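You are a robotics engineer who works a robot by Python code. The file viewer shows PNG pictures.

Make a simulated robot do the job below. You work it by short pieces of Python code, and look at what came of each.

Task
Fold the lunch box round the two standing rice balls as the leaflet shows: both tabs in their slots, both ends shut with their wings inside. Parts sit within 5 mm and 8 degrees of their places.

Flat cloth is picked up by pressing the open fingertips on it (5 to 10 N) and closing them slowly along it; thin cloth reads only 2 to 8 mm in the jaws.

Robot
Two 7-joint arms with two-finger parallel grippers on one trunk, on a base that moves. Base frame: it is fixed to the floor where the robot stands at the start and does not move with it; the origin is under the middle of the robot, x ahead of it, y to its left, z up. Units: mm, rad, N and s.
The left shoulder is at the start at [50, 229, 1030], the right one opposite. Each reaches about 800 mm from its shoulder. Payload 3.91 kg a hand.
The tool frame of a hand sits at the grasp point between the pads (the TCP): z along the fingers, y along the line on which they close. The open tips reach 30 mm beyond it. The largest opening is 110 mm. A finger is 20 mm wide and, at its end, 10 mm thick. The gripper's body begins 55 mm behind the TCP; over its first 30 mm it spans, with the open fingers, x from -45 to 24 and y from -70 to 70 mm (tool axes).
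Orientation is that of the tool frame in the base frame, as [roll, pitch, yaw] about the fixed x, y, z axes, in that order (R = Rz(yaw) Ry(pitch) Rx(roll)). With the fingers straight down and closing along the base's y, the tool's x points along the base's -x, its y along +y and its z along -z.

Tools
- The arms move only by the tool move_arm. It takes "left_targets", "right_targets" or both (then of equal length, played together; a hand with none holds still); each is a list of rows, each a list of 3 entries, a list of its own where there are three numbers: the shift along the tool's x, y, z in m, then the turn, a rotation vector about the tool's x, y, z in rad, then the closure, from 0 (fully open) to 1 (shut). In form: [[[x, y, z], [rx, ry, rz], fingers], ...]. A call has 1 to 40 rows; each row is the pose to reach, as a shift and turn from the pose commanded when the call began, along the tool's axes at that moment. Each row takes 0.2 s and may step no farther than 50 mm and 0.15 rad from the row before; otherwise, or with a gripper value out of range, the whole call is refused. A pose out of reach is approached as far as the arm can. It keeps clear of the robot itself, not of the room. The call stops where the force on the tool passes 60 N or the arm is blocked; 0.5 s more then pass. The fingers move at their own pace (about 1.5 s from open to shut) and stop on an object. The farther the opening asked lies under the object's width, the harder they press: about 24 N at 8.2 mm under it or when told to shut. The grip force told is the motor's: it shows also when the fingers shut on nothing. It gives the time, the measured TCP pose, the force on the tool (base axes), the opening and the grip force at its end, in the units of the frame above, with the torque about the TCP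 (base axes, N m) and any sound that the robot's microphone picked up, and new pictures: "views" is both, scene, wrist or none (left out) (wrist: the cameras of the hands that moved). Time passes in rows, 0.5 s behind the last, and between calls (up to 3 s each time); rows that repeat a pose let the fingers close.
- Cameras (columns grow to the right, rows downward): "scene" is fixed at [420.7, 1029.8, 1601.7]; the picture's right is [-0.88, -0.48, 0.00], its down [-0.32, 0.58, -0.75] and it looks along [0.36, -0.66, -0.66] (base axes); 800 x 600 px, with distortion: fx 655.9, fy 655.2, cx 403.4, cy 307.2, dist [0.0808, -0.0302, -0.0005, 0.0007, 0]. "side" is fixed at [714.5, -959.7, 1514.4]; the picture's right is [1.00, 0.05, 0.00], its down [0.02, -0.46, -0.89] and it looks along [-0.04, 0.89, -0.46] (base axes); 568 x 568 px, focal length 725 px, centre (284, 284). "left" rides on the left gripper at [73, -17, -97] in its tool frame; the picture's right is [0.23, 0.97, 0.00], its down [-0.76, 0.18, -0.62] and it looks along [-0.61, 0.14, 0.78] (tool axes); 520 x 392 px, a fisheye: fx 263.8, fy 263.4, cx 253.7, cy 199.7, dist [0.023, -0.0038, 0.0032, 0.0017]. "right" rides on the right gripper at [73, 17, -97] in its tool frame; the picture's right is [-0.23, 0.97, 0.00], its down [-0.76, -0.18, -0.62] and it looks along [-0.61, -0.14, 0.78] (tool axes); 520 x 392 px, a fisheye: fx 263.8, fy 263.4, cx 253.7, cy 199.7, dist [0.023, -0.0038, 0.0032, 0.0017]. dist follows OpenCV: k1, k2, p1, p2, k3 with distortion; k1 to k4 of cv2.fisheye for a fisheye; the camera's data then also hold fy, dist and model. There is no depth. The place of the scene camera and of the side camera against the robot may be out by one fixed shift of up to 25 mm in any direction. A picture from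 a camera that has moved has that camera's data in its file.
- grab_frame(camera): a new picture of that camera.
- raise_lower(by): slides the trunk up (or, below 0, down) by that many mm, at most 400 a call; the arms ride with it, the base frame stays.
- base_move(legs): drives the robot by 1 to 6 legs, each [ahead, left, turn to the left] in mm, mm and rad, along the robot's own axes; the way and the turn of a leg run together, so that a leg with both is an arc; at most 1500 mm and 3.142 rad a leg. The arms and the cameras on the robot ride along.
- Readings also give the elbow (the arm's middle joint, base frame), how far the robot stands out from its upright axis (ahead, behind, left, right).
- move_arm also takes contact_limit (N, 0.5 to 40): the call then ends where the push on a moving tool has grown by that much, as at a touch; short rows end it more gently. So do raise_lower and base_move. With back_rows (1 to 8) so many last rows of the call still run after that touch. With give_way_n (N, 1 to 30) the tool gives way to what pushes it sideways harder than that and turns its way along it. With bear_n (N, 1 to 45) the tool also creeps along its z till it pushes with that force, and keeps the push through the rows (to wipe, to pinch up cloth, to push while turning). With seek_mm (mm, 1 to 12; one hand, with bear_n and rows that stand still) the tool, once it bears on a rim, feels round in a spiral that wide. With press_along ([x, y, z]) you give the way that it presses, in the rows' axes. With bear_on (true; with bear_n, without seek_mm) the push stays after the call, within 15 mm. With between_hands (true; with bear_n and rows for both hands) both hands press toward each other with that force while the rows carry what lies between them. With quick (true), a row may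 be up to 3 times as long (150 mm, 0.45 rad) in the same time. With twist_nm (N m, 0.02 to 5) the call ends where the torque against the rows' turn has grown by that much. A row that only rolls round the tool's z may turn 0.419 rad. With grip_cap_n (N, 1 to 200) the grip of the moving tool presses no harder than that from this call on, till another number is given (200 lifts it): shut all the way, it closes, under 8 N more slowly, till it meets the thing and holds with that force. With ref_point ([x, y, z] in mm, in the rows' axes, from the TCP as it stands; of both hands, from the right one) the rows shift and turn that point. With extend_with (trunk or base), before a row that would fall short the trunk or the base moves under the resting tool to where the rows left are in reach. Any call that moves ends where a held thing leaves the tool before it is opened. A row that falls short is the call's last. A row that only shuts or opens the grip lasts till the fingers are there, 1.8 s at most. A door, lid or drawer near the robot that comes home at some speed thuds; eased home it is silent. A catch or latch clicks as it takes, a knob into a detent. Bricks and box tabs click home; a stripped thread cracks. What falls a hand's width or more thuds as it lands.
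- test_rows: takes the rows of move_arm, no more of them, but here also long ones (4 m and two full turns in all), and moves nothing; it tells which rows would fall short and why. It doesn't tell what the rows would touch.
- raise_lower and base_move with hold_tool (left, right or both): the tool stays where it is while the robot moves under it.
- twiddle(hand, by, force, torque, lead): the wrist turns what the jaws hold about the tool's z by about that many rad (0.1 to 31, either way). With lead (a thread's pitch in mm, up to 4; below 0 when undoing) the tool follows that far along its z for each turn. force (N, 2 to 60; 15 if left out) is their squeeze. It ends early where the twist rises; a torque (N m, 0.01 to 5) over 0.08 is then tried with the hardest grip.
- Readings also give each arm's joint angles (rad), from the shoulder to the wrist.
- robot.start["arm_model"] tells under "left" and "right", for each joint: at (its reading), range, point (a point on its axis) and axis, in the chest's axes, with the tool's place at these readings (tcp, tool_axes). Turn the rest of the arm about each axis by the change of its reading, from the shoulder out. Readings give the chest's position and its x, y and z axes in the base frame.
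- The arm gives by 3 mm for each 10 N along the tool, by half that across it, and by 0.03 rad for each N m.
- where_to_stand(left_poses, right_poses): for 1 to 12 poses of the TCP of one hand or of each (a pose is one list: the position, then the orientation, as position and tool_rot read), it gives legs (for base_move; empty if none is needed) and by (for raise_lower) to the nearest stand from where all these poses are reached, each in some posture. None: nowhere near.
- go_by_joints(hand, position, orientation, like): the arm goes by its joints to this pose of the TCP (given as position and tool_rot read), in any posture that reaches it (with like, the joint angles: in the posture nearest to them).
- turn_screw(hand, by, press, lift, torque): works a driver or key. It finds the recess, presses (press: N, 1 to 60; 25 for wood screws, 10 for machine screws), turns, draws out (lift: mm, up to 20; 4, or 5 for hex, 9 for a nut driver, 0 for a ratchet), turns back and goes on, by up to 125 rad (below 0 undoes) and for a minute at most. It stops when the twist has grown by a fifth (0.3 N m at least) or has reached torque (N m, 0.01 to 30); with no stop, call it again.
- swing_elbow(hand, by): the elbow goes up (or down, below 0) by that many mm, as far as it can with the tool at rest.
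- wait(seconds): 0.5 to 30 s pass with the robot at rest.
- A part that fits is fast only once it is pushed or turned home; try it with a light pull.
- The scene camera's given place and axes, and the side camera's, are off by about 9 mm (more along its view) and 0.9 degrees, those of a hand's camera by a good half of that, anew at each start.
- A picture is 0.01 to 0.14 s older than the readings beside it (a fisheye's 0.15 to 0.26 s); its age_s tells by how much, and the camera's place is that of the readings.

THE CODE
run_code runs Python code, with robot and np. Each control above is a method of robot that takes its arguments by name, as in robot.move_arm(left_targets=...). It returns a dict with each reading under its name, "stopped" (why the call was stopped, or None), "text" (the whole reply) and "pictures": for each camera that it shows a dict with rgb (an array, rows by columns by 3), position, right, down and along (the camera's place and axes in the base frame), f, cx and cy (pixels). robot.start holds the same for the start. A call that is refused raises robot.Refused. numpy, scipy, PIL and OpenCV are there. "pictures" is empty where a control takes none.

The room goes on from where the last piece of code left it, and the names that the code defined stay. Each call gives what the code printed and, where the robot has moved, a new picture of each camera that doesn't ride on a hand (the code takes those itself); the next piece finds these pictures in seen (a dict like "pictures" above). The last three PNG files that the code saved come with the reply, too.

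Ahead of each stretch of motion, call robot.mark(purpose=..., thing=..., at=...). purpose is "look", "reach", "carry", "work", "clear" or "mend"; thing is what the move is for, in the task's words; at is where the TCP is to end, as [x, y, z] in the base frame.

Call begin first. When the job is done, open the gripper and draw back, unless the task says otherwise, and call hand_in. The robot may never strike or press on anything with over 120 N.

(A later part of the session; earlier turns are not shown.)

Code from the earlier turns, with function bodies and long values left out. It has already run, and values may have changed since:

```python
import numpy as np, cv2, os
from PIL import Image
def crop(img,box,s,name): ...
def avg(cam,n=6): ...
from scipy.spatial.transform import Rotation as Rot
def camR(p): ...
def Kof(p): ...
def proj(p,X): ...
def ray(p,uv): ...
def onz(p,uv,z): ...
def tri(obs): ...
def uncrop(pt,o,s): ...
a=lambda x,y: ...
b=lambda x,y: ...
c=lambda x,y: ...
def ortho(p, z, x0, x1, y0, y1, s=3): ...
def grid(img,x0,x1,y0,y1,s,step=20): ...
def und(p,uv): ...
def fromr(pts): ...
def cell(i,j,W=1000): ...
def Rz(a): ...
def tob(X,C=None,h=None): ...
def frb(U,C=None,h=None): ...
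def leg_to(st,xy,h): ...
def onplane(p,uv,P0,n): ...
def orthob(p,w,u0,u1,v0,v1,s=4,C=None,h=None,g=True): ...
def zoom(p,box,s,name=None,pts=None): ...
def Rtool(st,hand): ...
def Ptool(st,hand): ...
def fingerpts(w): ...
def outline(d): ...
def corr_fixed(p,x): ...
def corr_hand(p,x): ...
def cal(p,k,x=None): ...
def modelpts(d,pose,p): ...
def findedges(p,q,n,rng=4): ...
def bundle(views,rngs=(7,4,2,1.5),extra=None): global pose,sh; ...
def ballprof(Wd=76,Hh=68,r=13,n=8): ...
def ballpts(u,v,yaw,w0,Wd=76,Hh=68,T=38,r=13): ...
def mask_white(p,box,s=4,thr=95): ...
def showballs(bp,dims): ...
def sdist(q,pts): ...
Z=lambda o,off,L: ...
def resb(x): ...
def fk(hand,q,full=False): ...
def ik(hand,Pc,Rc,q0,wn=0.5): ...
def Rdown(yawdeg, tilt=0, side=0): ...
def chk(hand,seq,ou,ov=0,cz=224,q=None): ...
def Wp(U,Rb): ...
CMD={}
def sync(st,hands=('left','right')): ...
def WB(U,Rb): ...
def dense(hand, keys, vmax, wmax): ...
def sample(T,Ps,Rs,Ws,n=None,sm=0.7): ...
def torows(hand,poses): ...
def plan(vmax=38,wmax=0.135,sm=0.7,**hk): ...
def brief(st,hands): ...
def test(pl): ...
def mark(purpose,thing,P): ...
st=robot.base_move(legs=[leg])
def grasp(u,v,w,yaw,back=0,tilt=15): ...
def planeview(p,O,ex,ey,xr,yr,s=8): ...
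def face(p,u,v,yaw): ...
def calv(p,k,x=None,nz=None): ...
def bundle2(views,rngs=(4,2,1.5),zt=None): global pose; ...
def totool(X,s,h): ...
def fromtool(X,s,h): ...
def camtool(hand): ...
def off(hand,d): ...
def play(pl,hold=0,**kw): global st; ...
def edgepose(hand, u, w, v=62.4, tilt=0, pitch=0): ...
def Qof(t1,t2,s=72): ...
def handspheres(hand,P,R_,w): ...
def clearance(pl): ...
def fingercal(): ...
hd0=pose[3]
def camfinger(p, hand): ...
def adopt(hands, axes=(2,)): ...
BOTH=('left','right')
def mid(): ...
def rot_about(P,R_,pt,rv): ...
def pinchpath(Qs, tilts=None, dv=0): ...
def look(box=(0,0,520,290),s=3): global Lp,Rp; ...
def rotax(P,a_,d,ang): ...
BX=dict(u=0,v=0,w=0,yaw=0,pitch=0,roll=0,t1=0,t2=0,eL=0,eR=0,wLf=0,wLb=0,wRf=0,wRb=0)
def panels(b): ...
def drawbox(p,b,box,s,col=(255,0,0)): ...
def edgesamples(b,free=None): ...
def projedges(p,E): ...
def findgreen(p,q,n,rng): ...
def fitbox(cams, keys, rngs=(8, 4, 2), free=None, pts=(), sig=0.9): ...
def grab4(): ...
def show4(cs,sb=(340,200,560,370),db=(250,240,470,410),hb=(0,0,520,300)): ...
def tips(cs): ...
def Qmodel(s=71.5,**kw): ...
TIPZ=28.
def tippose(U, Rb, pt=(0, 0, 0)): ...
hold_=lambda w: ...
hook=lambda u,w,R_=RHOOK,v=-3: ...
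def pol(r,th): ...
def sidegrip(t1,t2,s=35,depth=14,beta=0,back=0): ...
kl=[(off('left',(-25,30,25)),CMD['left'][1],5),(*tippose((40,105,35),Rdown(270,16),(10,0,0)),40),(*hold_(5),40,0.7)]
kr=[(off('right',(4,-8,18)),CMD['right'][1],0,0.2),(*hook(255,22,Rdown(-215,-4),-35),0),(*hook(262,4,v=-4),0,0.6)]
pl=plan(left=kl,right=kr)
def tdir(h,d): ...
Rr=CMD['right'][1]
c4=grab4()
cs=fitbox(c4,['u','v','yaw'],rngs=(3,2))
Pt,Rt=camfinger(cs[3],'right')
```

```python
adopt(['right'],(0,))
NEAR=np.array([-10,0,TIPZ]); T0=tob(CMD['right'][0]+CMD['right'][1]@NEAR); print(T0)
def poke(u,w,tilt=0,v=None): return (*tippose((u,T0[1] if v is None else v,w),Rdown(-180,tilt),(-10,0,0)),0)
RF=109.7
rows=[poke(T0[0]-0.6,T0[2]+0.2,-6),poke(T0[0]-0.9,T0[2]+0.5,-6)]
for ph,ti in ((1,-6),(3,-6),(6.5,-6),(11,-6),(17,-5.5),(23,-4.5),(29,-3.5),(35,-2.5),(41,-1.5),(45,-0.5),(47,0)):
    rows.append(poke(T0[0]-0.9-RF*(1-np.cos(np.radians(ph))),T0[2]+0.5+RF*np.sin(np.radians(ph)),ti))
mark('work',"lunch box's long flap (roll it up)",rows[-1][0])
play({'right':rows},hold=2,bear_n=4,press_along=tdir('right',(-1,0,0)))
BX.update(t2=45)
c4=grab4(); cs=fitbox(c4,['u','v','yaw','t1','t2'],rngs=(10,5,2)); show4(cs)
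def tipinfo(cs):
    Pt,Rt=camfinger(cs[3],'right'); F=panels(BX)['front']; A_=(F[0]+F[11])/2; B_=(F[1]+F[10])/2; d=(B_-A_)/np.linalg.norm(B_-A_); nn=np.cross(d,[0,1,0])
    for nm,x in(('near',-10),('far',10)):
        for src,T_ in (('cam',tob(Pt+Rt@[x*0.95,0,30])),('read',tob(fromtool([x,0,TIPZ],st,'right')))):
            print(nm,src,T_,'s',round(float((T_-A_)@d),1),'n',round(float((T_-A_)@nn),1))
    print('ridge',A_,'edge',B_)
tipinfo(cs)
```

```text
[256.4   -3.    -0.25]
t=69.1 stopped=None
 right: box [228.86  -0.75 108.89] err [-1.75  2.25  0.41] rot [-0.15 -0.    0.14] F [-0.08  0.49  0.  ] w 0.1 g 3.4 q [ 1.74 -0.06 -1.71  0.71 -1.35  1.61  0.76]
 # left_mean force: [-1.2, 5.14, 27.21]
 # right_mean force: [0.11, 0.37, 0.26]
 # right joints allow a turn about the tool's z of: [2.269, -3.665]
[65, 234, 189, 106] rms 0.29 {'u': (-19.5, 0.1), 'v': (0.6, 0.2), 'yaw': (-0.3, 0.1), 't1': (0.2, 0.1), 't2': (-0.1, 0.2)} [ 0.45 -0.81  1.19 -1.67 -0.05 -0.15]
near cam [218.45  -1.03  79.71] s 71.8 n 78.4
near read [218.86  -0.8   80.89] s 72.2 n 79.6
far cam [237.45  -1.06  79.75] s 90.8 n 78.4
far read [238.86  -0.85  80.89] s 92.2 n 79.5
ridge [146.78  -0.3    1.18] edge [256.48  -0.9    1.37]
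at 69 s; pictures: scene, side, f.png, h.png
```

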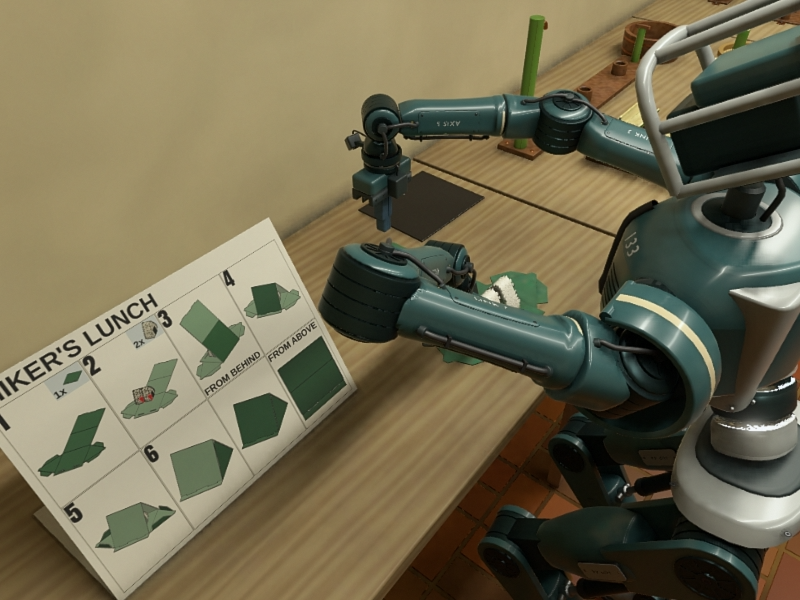

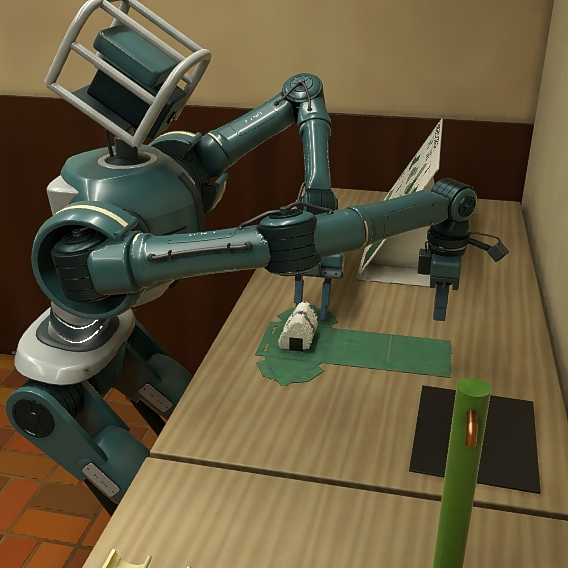

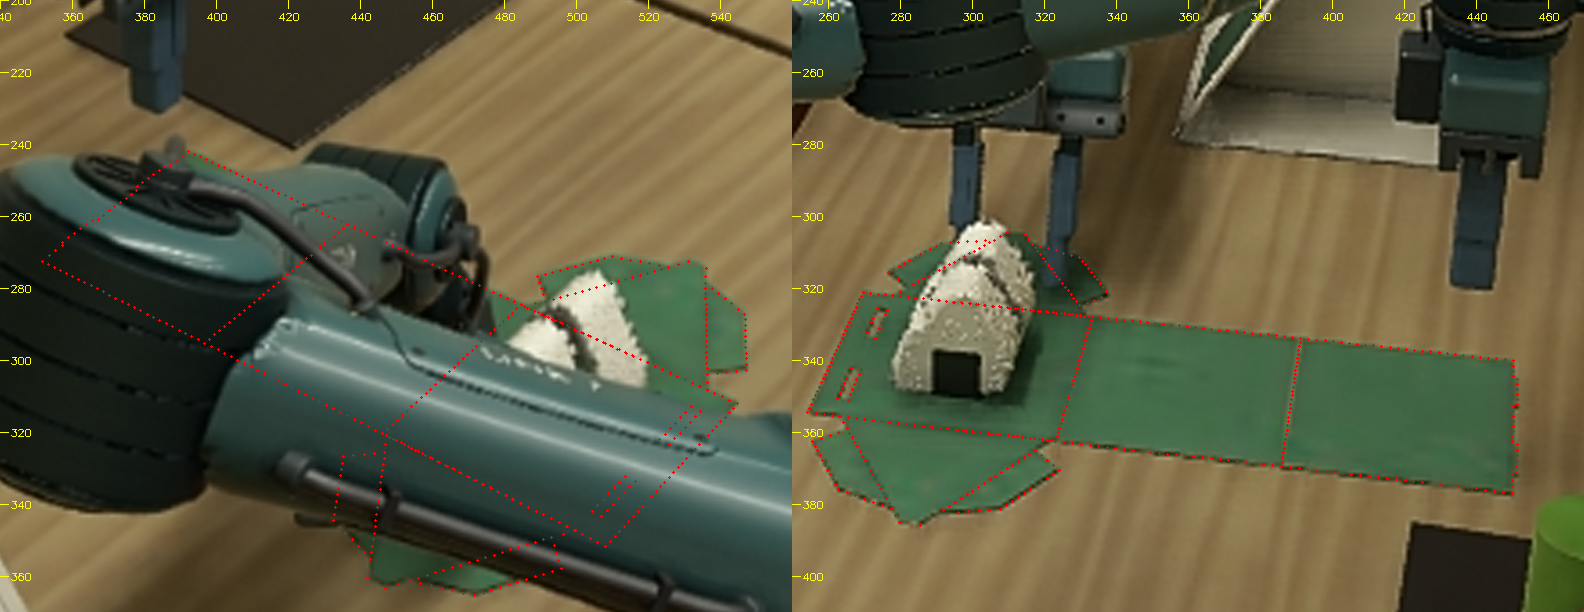

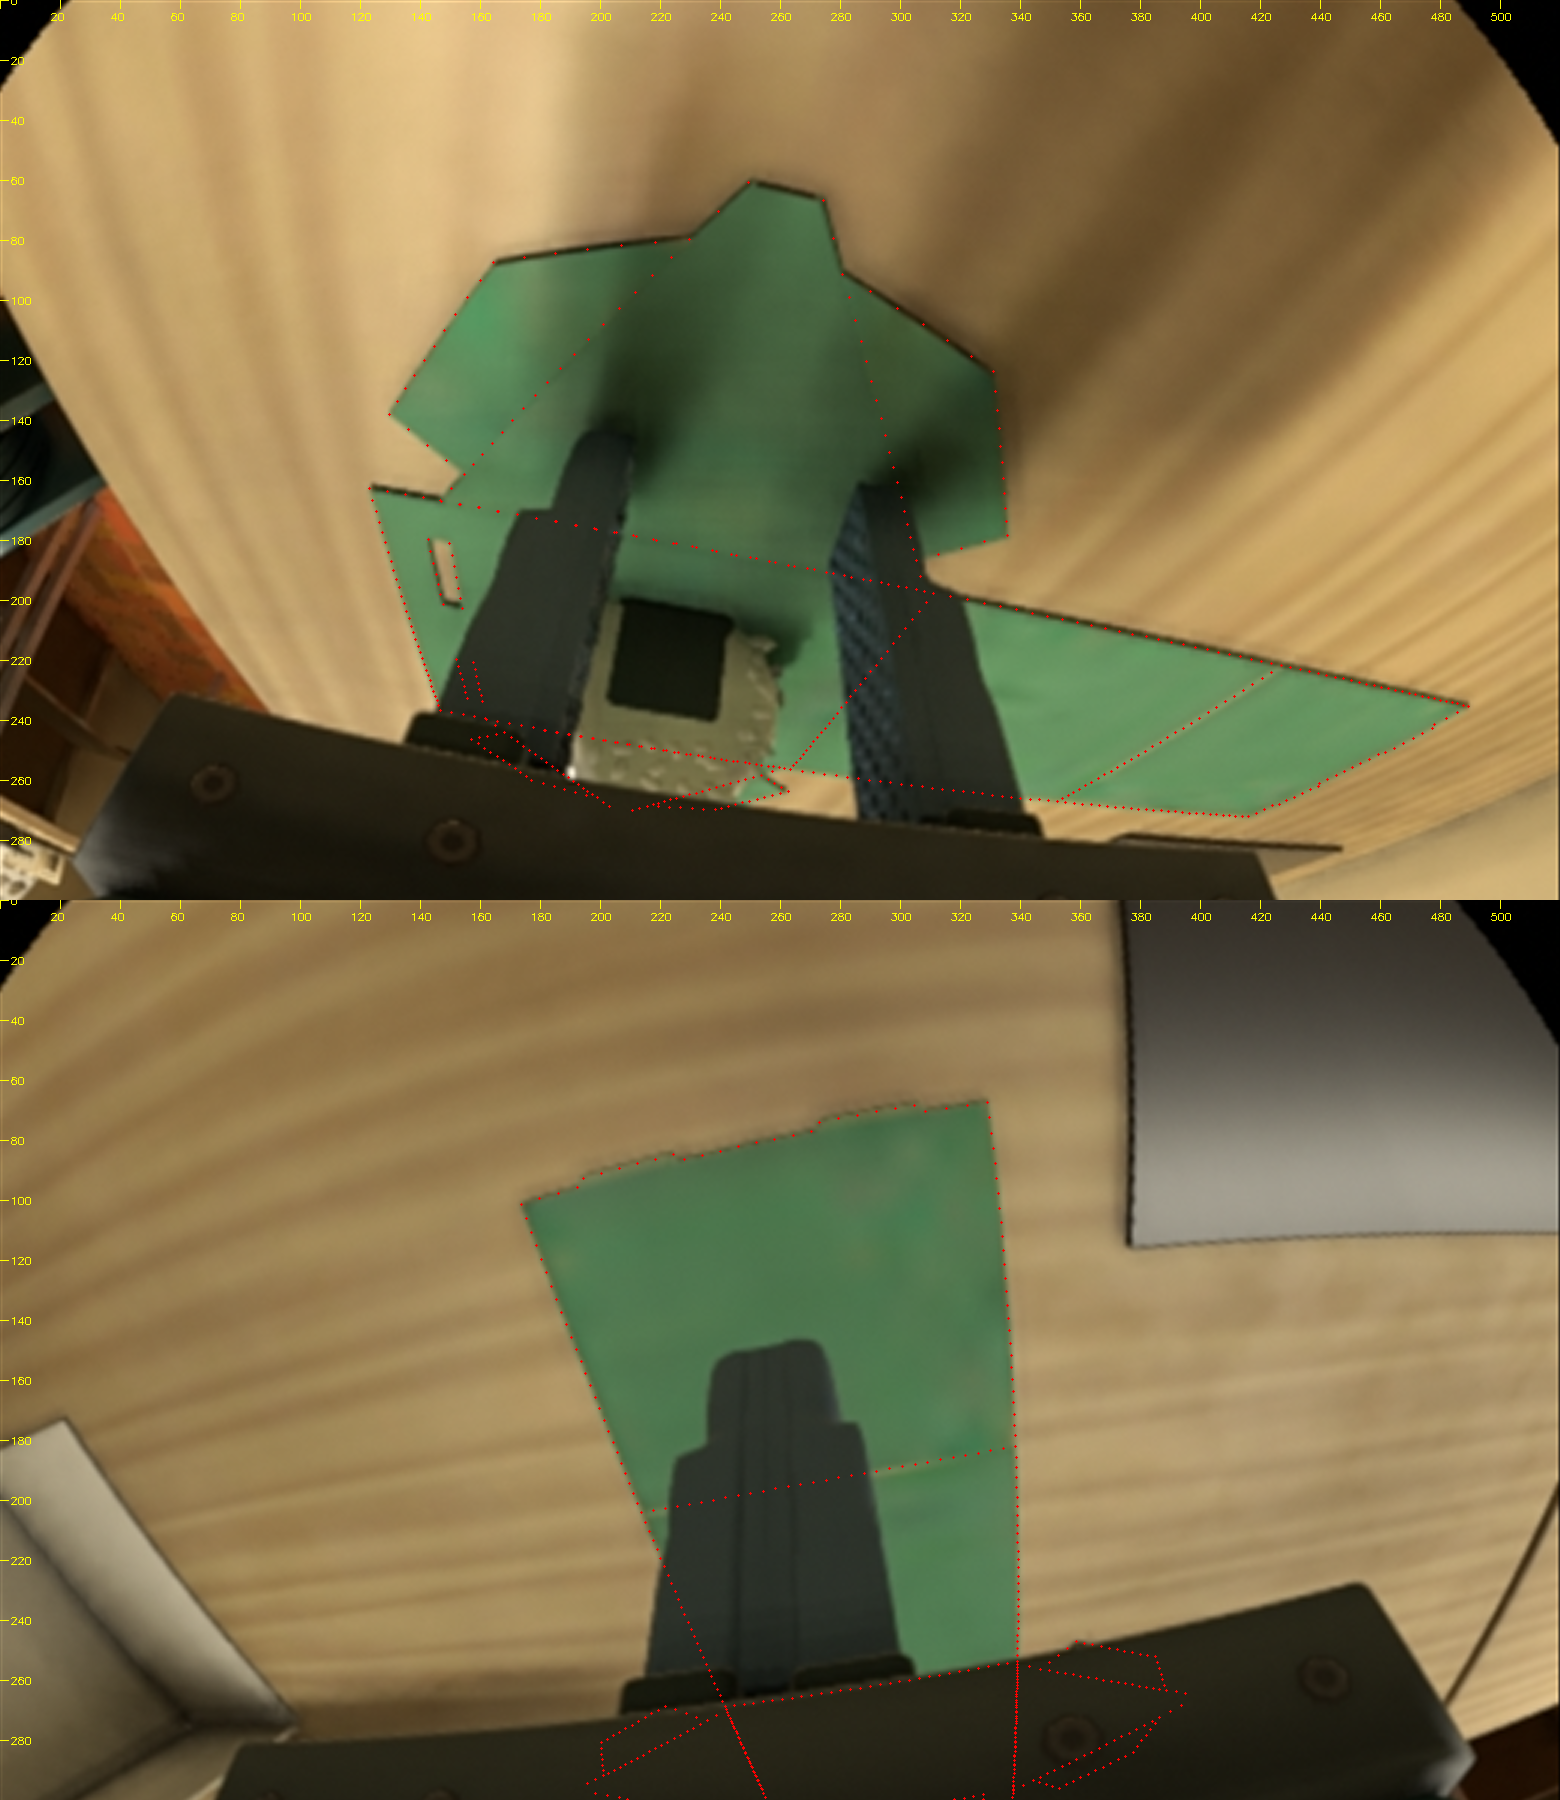

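```python
def Rw(tilt,psi=0,rho=0): return Rdown(-180,tilt)@Rz(np.radians(psi))@Rot.from_euler('x',-np.radians(rho)).as_matrix()
WA=44.; PA=(-10,27,0)
adopt(['right'],(0,))
VA=-53.5
mark('mend',"lunch box's far edge (hook it again)",tippose((257,VA,0),Rw(-6,2,-0.6),PA)[0])
pl=plan(vmax=28,right=[(*tippose((258,VA,25),Rw(-6,2,-0.6),PA),WA),(*tippose((260.3,VA,2.2),Rw(-6,2,-0.6),PA),WA,0.6)]); test(pl)
play(pl)
c4=grab4(); cs=fitbox(c4,['u','v','yaw'],rngs=(3,2)); show4(cs)
Pt,Rt=camfinger(cs[3],'right'); print('A',tob(Pt+Rt@[-9.5,27,30]),'B',tob(Pt+Rt@[-9.5,-27,30]),'far edge',panels(BX)['front'][[5,10]])
```

```text
7 rows: every row is in reach
t=71.5 stopped=None
 right: box [268.12 -25.41  28.99] err [-0.09  1.75 -2.48] rot [-0.07  0.02 -0.15] F [-0.05  0.3  -0.6 ] w 44.0 g 0.2 q [ 1.61 -0.04 -1.77  0.64 -1.44  1.4   0.71]
 # right joints allow a turn about the tool's z of: [2.269, -3.665]
[66, 210, 185, 21] rms 0.31 {'u': (-19.5, 0.1), 'v': (0.6, 0.2), 'yaw': (-0.3, 0.1)} [ 0.36 -0.8   1.22 -0.18  2.2  -0.15]
A [258.97 -51.21   1.93] B [260.56   2.77   2.53] far edge [[256.6   15.62   1.37]
 [256.18 -63.28   1.37]]
at 71 s; pictures: scene, side, f.png, h.png
```

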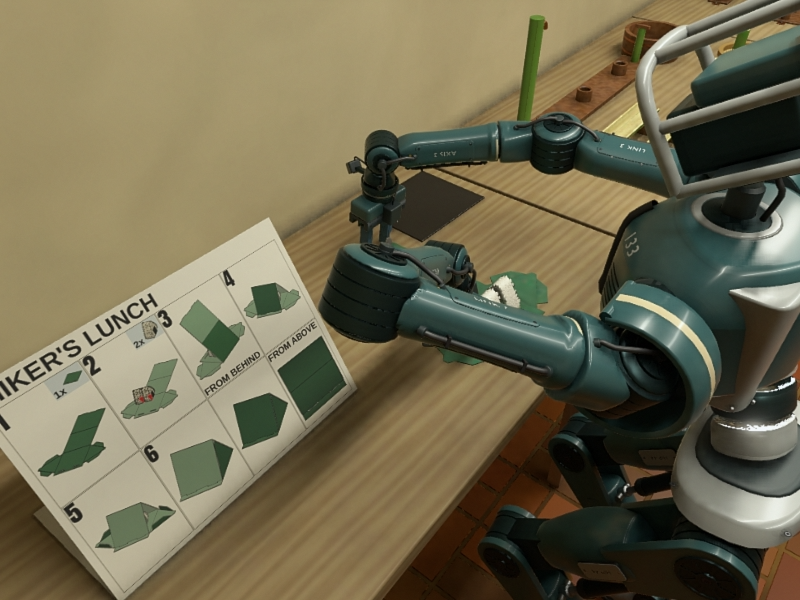

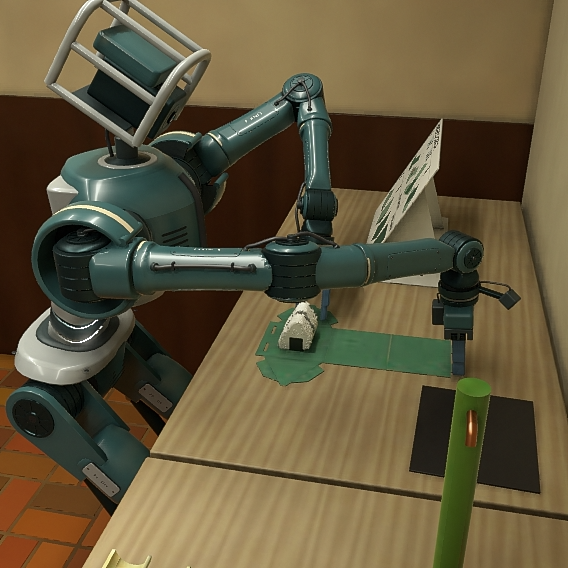

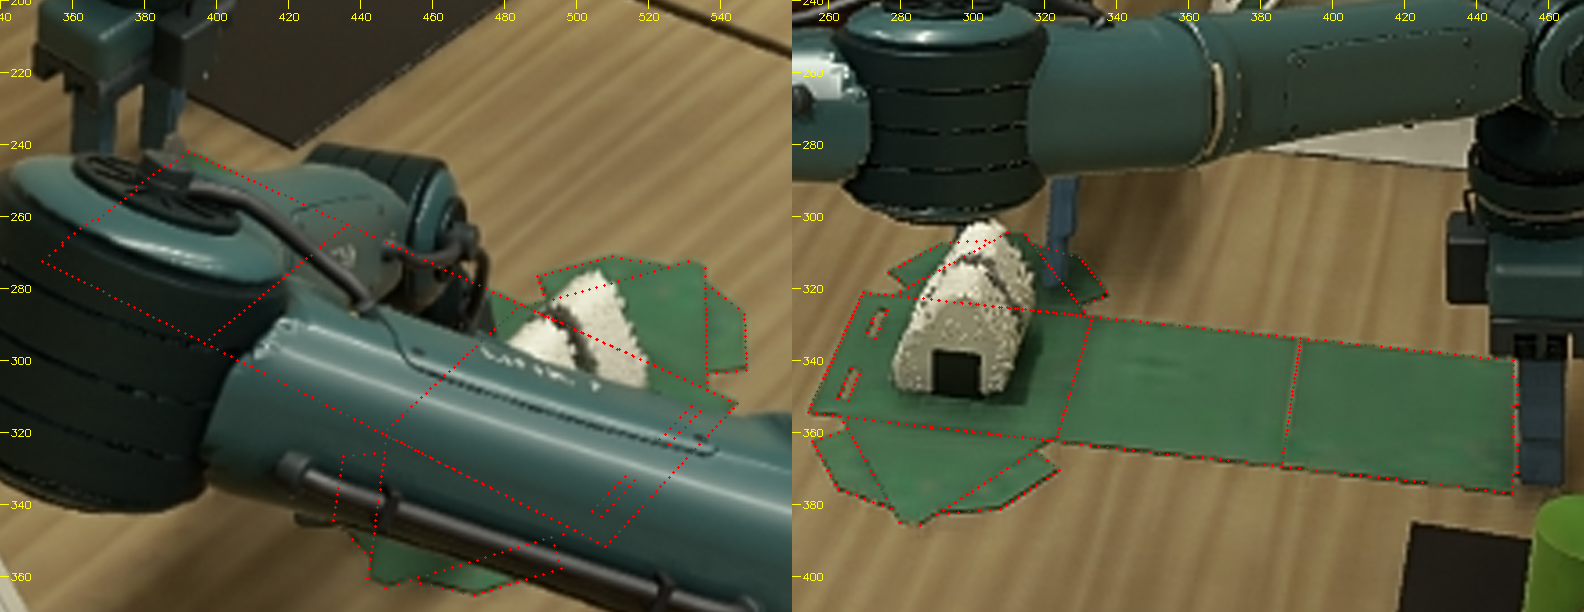

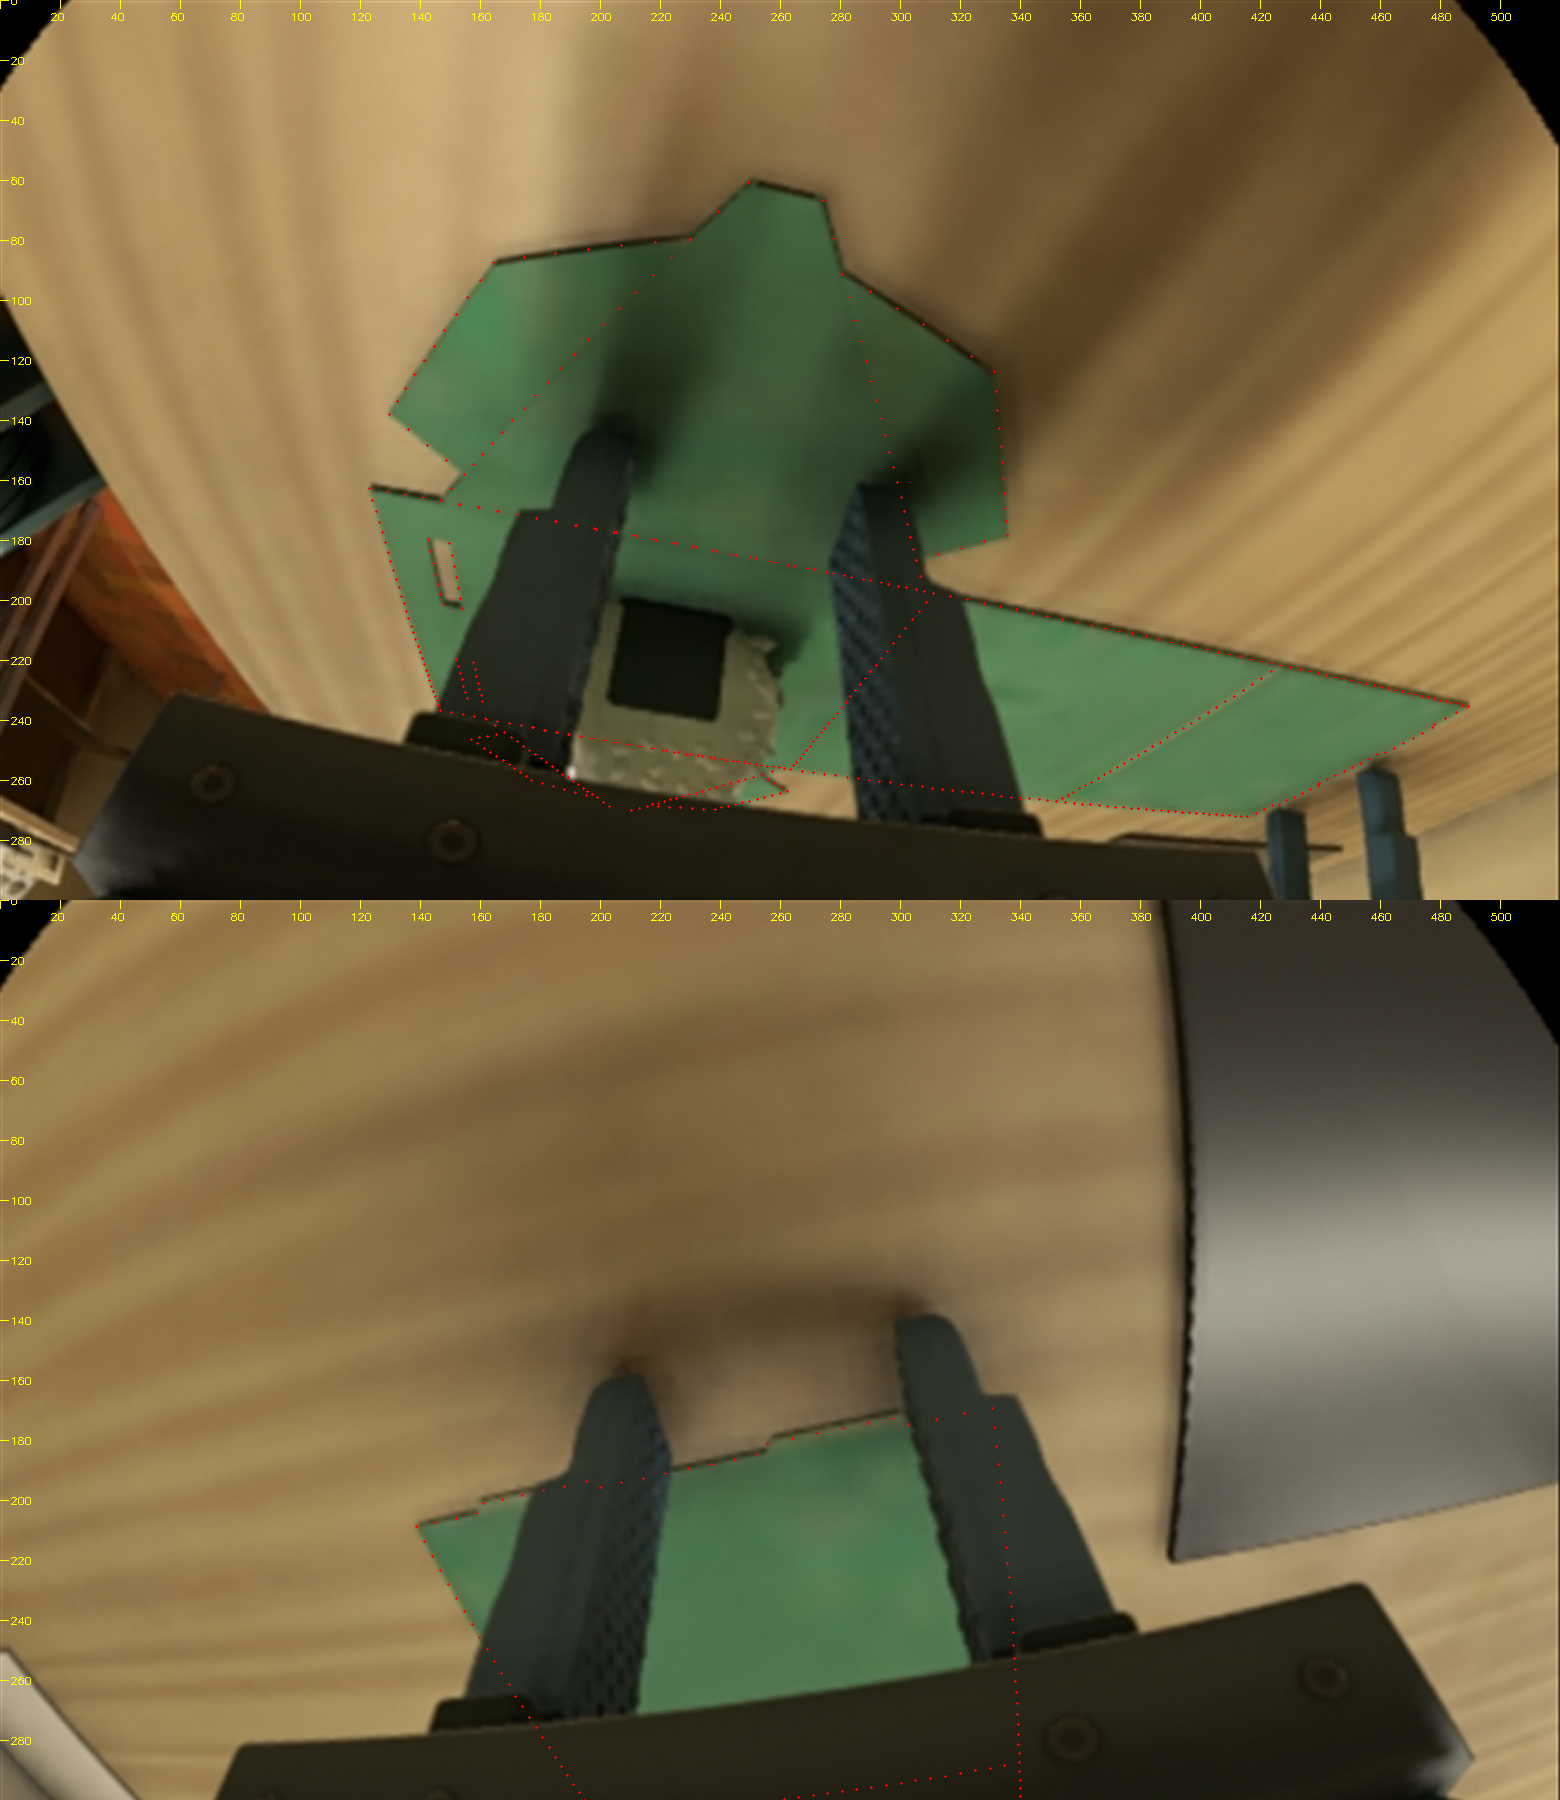

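```python
Rr=CMD['right'][1]
play({'right':[(off('right',(-0.5,-2.5,-0.4)),Rr,WA),(off('right',(-1,-3.5,-0.7)),Rr,WA)]},hold=4,bear_n=1.3,press_along=tdir('right',(0,0,-1))); adopt(['right'])
```

```text
t=72.8 stopped=None
 right: box [267.2  -29.19  28.19] err [-0.01  1.47 -2.58] rot [-0.08  0.19 -0.09] F [0.73 1.83 0.8 ] w 43.9 g 0.1 q [ 1.61 -0.02 -1.77  0.67 -1.45  1.39  0.72]
 # left_mean force: [-0.7, 4.58, 26.87]
 # right_mean force: [1.07, 0.77, 1.95]
 # right joints allow a turn about the tool's z of: [2.269, -3.665]
at 73 s; pictures: scene, side
```

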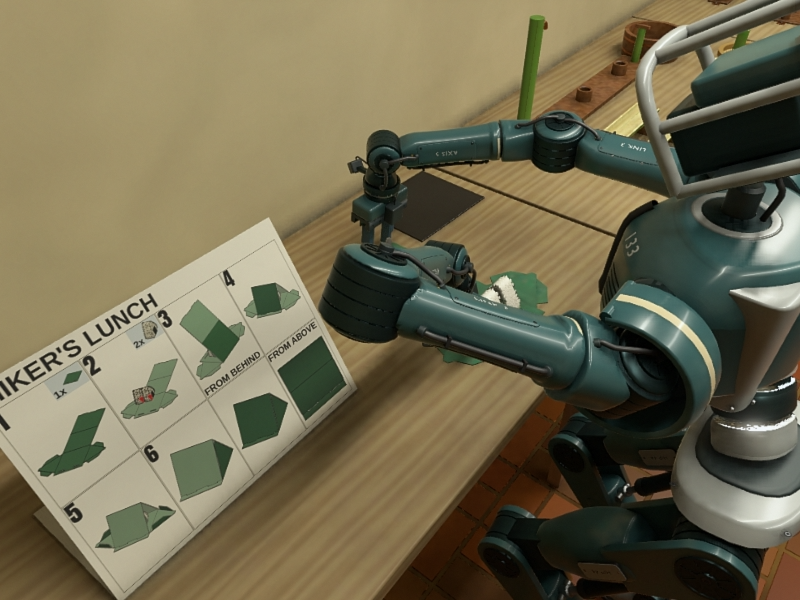

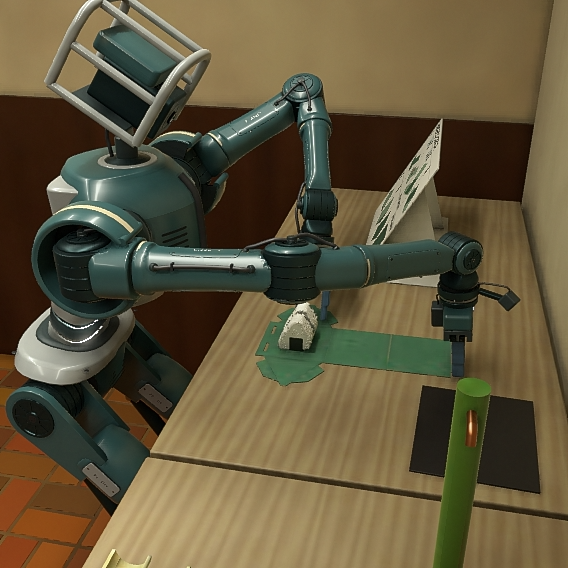

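```python
play({'right':[(off('right',(-1.5,0,0.05)),Rr,WA),(off('right',(-2.8,0,0.1)),Rr,WA)]},hold=5,bear_n=3.5,press_along=tdir('right',(-1,0,0)))
c4=grab4(); cs=fitbox(c4,['u','v','yaw'],rngs=(3,2))
Pt,Rt=camfinger(cs[3],'right'); print('A',tob(Pt+Rt@[-9.5,27,30]),'B',tob(Pt+Rt@[-9.5,-27,30]),'far edge',panels(BX)['front'][[5,10]])
Image.fromarray(np.vstack([zoom(cs[3],(180,130,350,220),9),zoom(cs[2],(390,225,500,300),9*170/110)[:,:1530]])).save('h.png')
```

```text
t=74.4 stopped=None
 right: box [265.49 -29.26  28.79] err [1.08 1.4  0.5 ] rot [-0.12  0.19 -0.21] F [3.9 0.3 1.8] w 43.9 g 0.2 q [ 1.61 -0.01 -1.78  0.7  -1.45  1.39  0.74]
 # left_mean force: [-0.94, 4.89, 26.85]
 # right_mean force: [2.03, -0.03, 2.52]
 # right joints allow a turn about the tool's z of: [2.269, -3.665]
[65, 209, 184, 23] rms 0.31 {'u': (-19.5, 0.1), 'v': (0.6, 0.2), 'yaw': (-0.3, 0.1)} [ 0.38 -0.8   1.19 -0.93  0.18 -0.38]
A [257.31 -56.24   1.33] B [259.    -2.27   1.91] far edge [[256.61  15.53   1.37]
 [256.17 -63.37   1.37]]
at 74 s; pictures: scene, side, h.png
```

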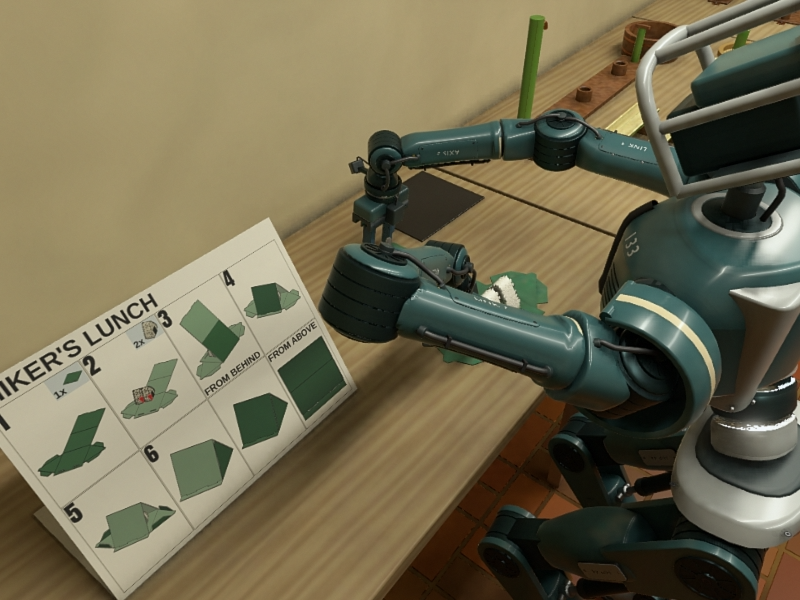

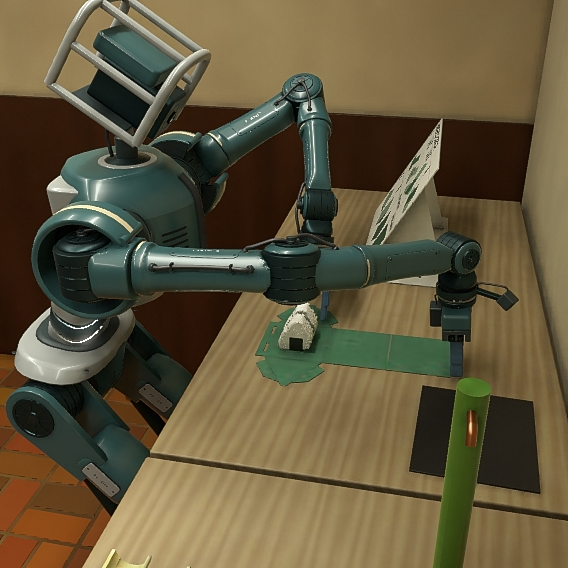

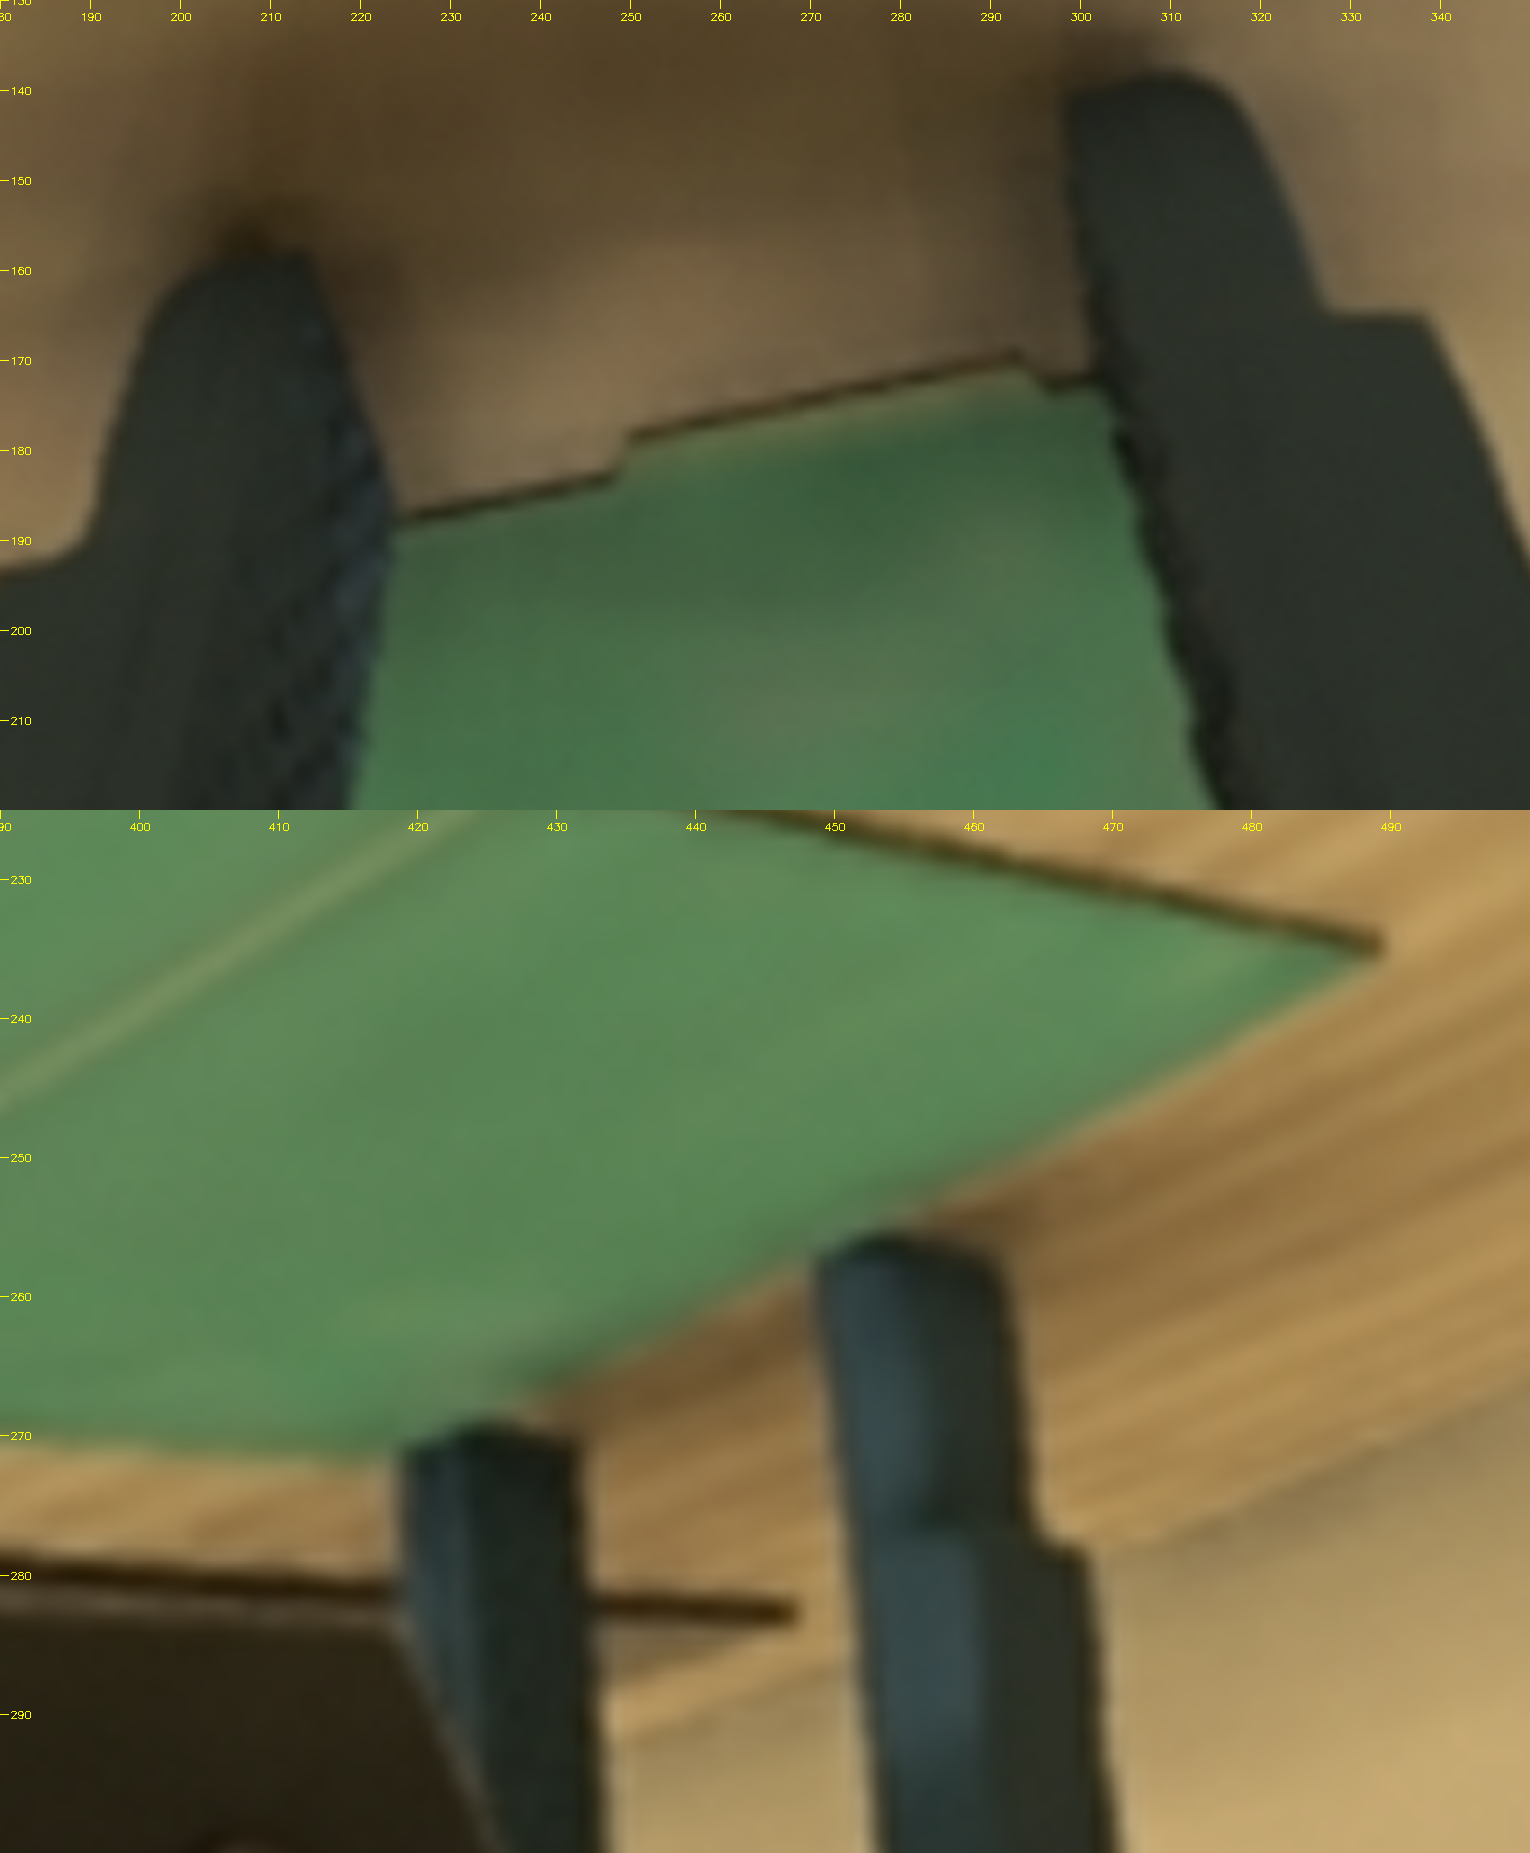

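```python
def toolpt(h,pt): return tob(CMD[h][0]+CMD[h][1]@(np.array(pt,float)+[0,0,TIPZ]))
A0=toolpt('right',PA); print(A0)
rows=[]
for hgt,rho,du in ((0.25,-0.6,-0.3),(0.5,-0.6,-0.5),(0.8,-0.5,-0.6),(1.5,0,-0.6),(3.5,2,-0.6),(6.5,5,-0.6),(10,8.2,-0.6),(13,10.8,-0.6)):
    rows.append((*tippose(A0+[du-(RF-np.sqrt(RF**2-hgt**2)),0,hgt],Rw(-6,2,rho),PA),WA))
A1=A0+[-0.6-0.77,0,13]
rows.append((*tippose(A1,Rw(-6,0,10.8),PA),WA))
DB=54*np.tan(np.radians(10.8)); PB=(-10,-27,-DB)
B1=tob(rows[-1][0]+rows[-1][1]@(np.array(PB)+[0,0,TIPZ])); print('B contact',B1)
rows.append((*tippose(B1,Rw(-6,-2,10.8),PB),WA))
mark('work',"lunch box's long flap (lift its edge)",rows[-1][0])
play({'right':rows},hold=3,bear_n=3.5,press_along=tdir('right',(-1,0,0)))
BX.update(t2=6.5)
c4=grab4(); cs=fitbox(c4,['u','v','yaw','t1','t2'],rngs=(8,4,2)); show4(cs)
Pt,Rt=camfinger(cs[3],'right'); print('A',tob(Pt+Rt@[-9.5,27,30]),'B',tob(Pt+Rt@[-9.5,-27,30]),'far edge',panels(BX)['front'][[5,10]])
```

```text
[256.5  -57.    -0.98]
B contact [255.13  -2.03  12.02]
t=77.3 stopped=None
 right: box [263.98 -24.13  34.59] err [ 0.45  0.74 -0.88] rot [-0.18  0.23  0.43] F [4.28 0.46 0.1 ] w 44.1 g 0.1 q [ 1.62 -0.18 -1.86  0.5  -1.51  1.5   0.66]
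 # left_mean force: [-1.16, 4.93, 26.94]
 # right_mean force: [3.79, -1.5, -0.19]
 # right joints allow a turn about the tool's z of: [2.269, -3.665]
[71, 212, 183, 27] rms 0.35 {'u': (-19.7, 0.1), 'v': (0.4, 0.2), 'yaw': (-0.4, 0.1), 't1': (2.0, 0.1), 't2': (2.0, 0.2)} [ 1.06  0.15  0.55 -0.41  0.28 -2.52]
A [259.89 -57.17  14.13] B [259.46  -4.21   3.58] far edge [[256.08  14.85  12.04]
 [255.49 -64.05  12.04]]
at 77 s; pictures: scene, side, f.png, h.png
```

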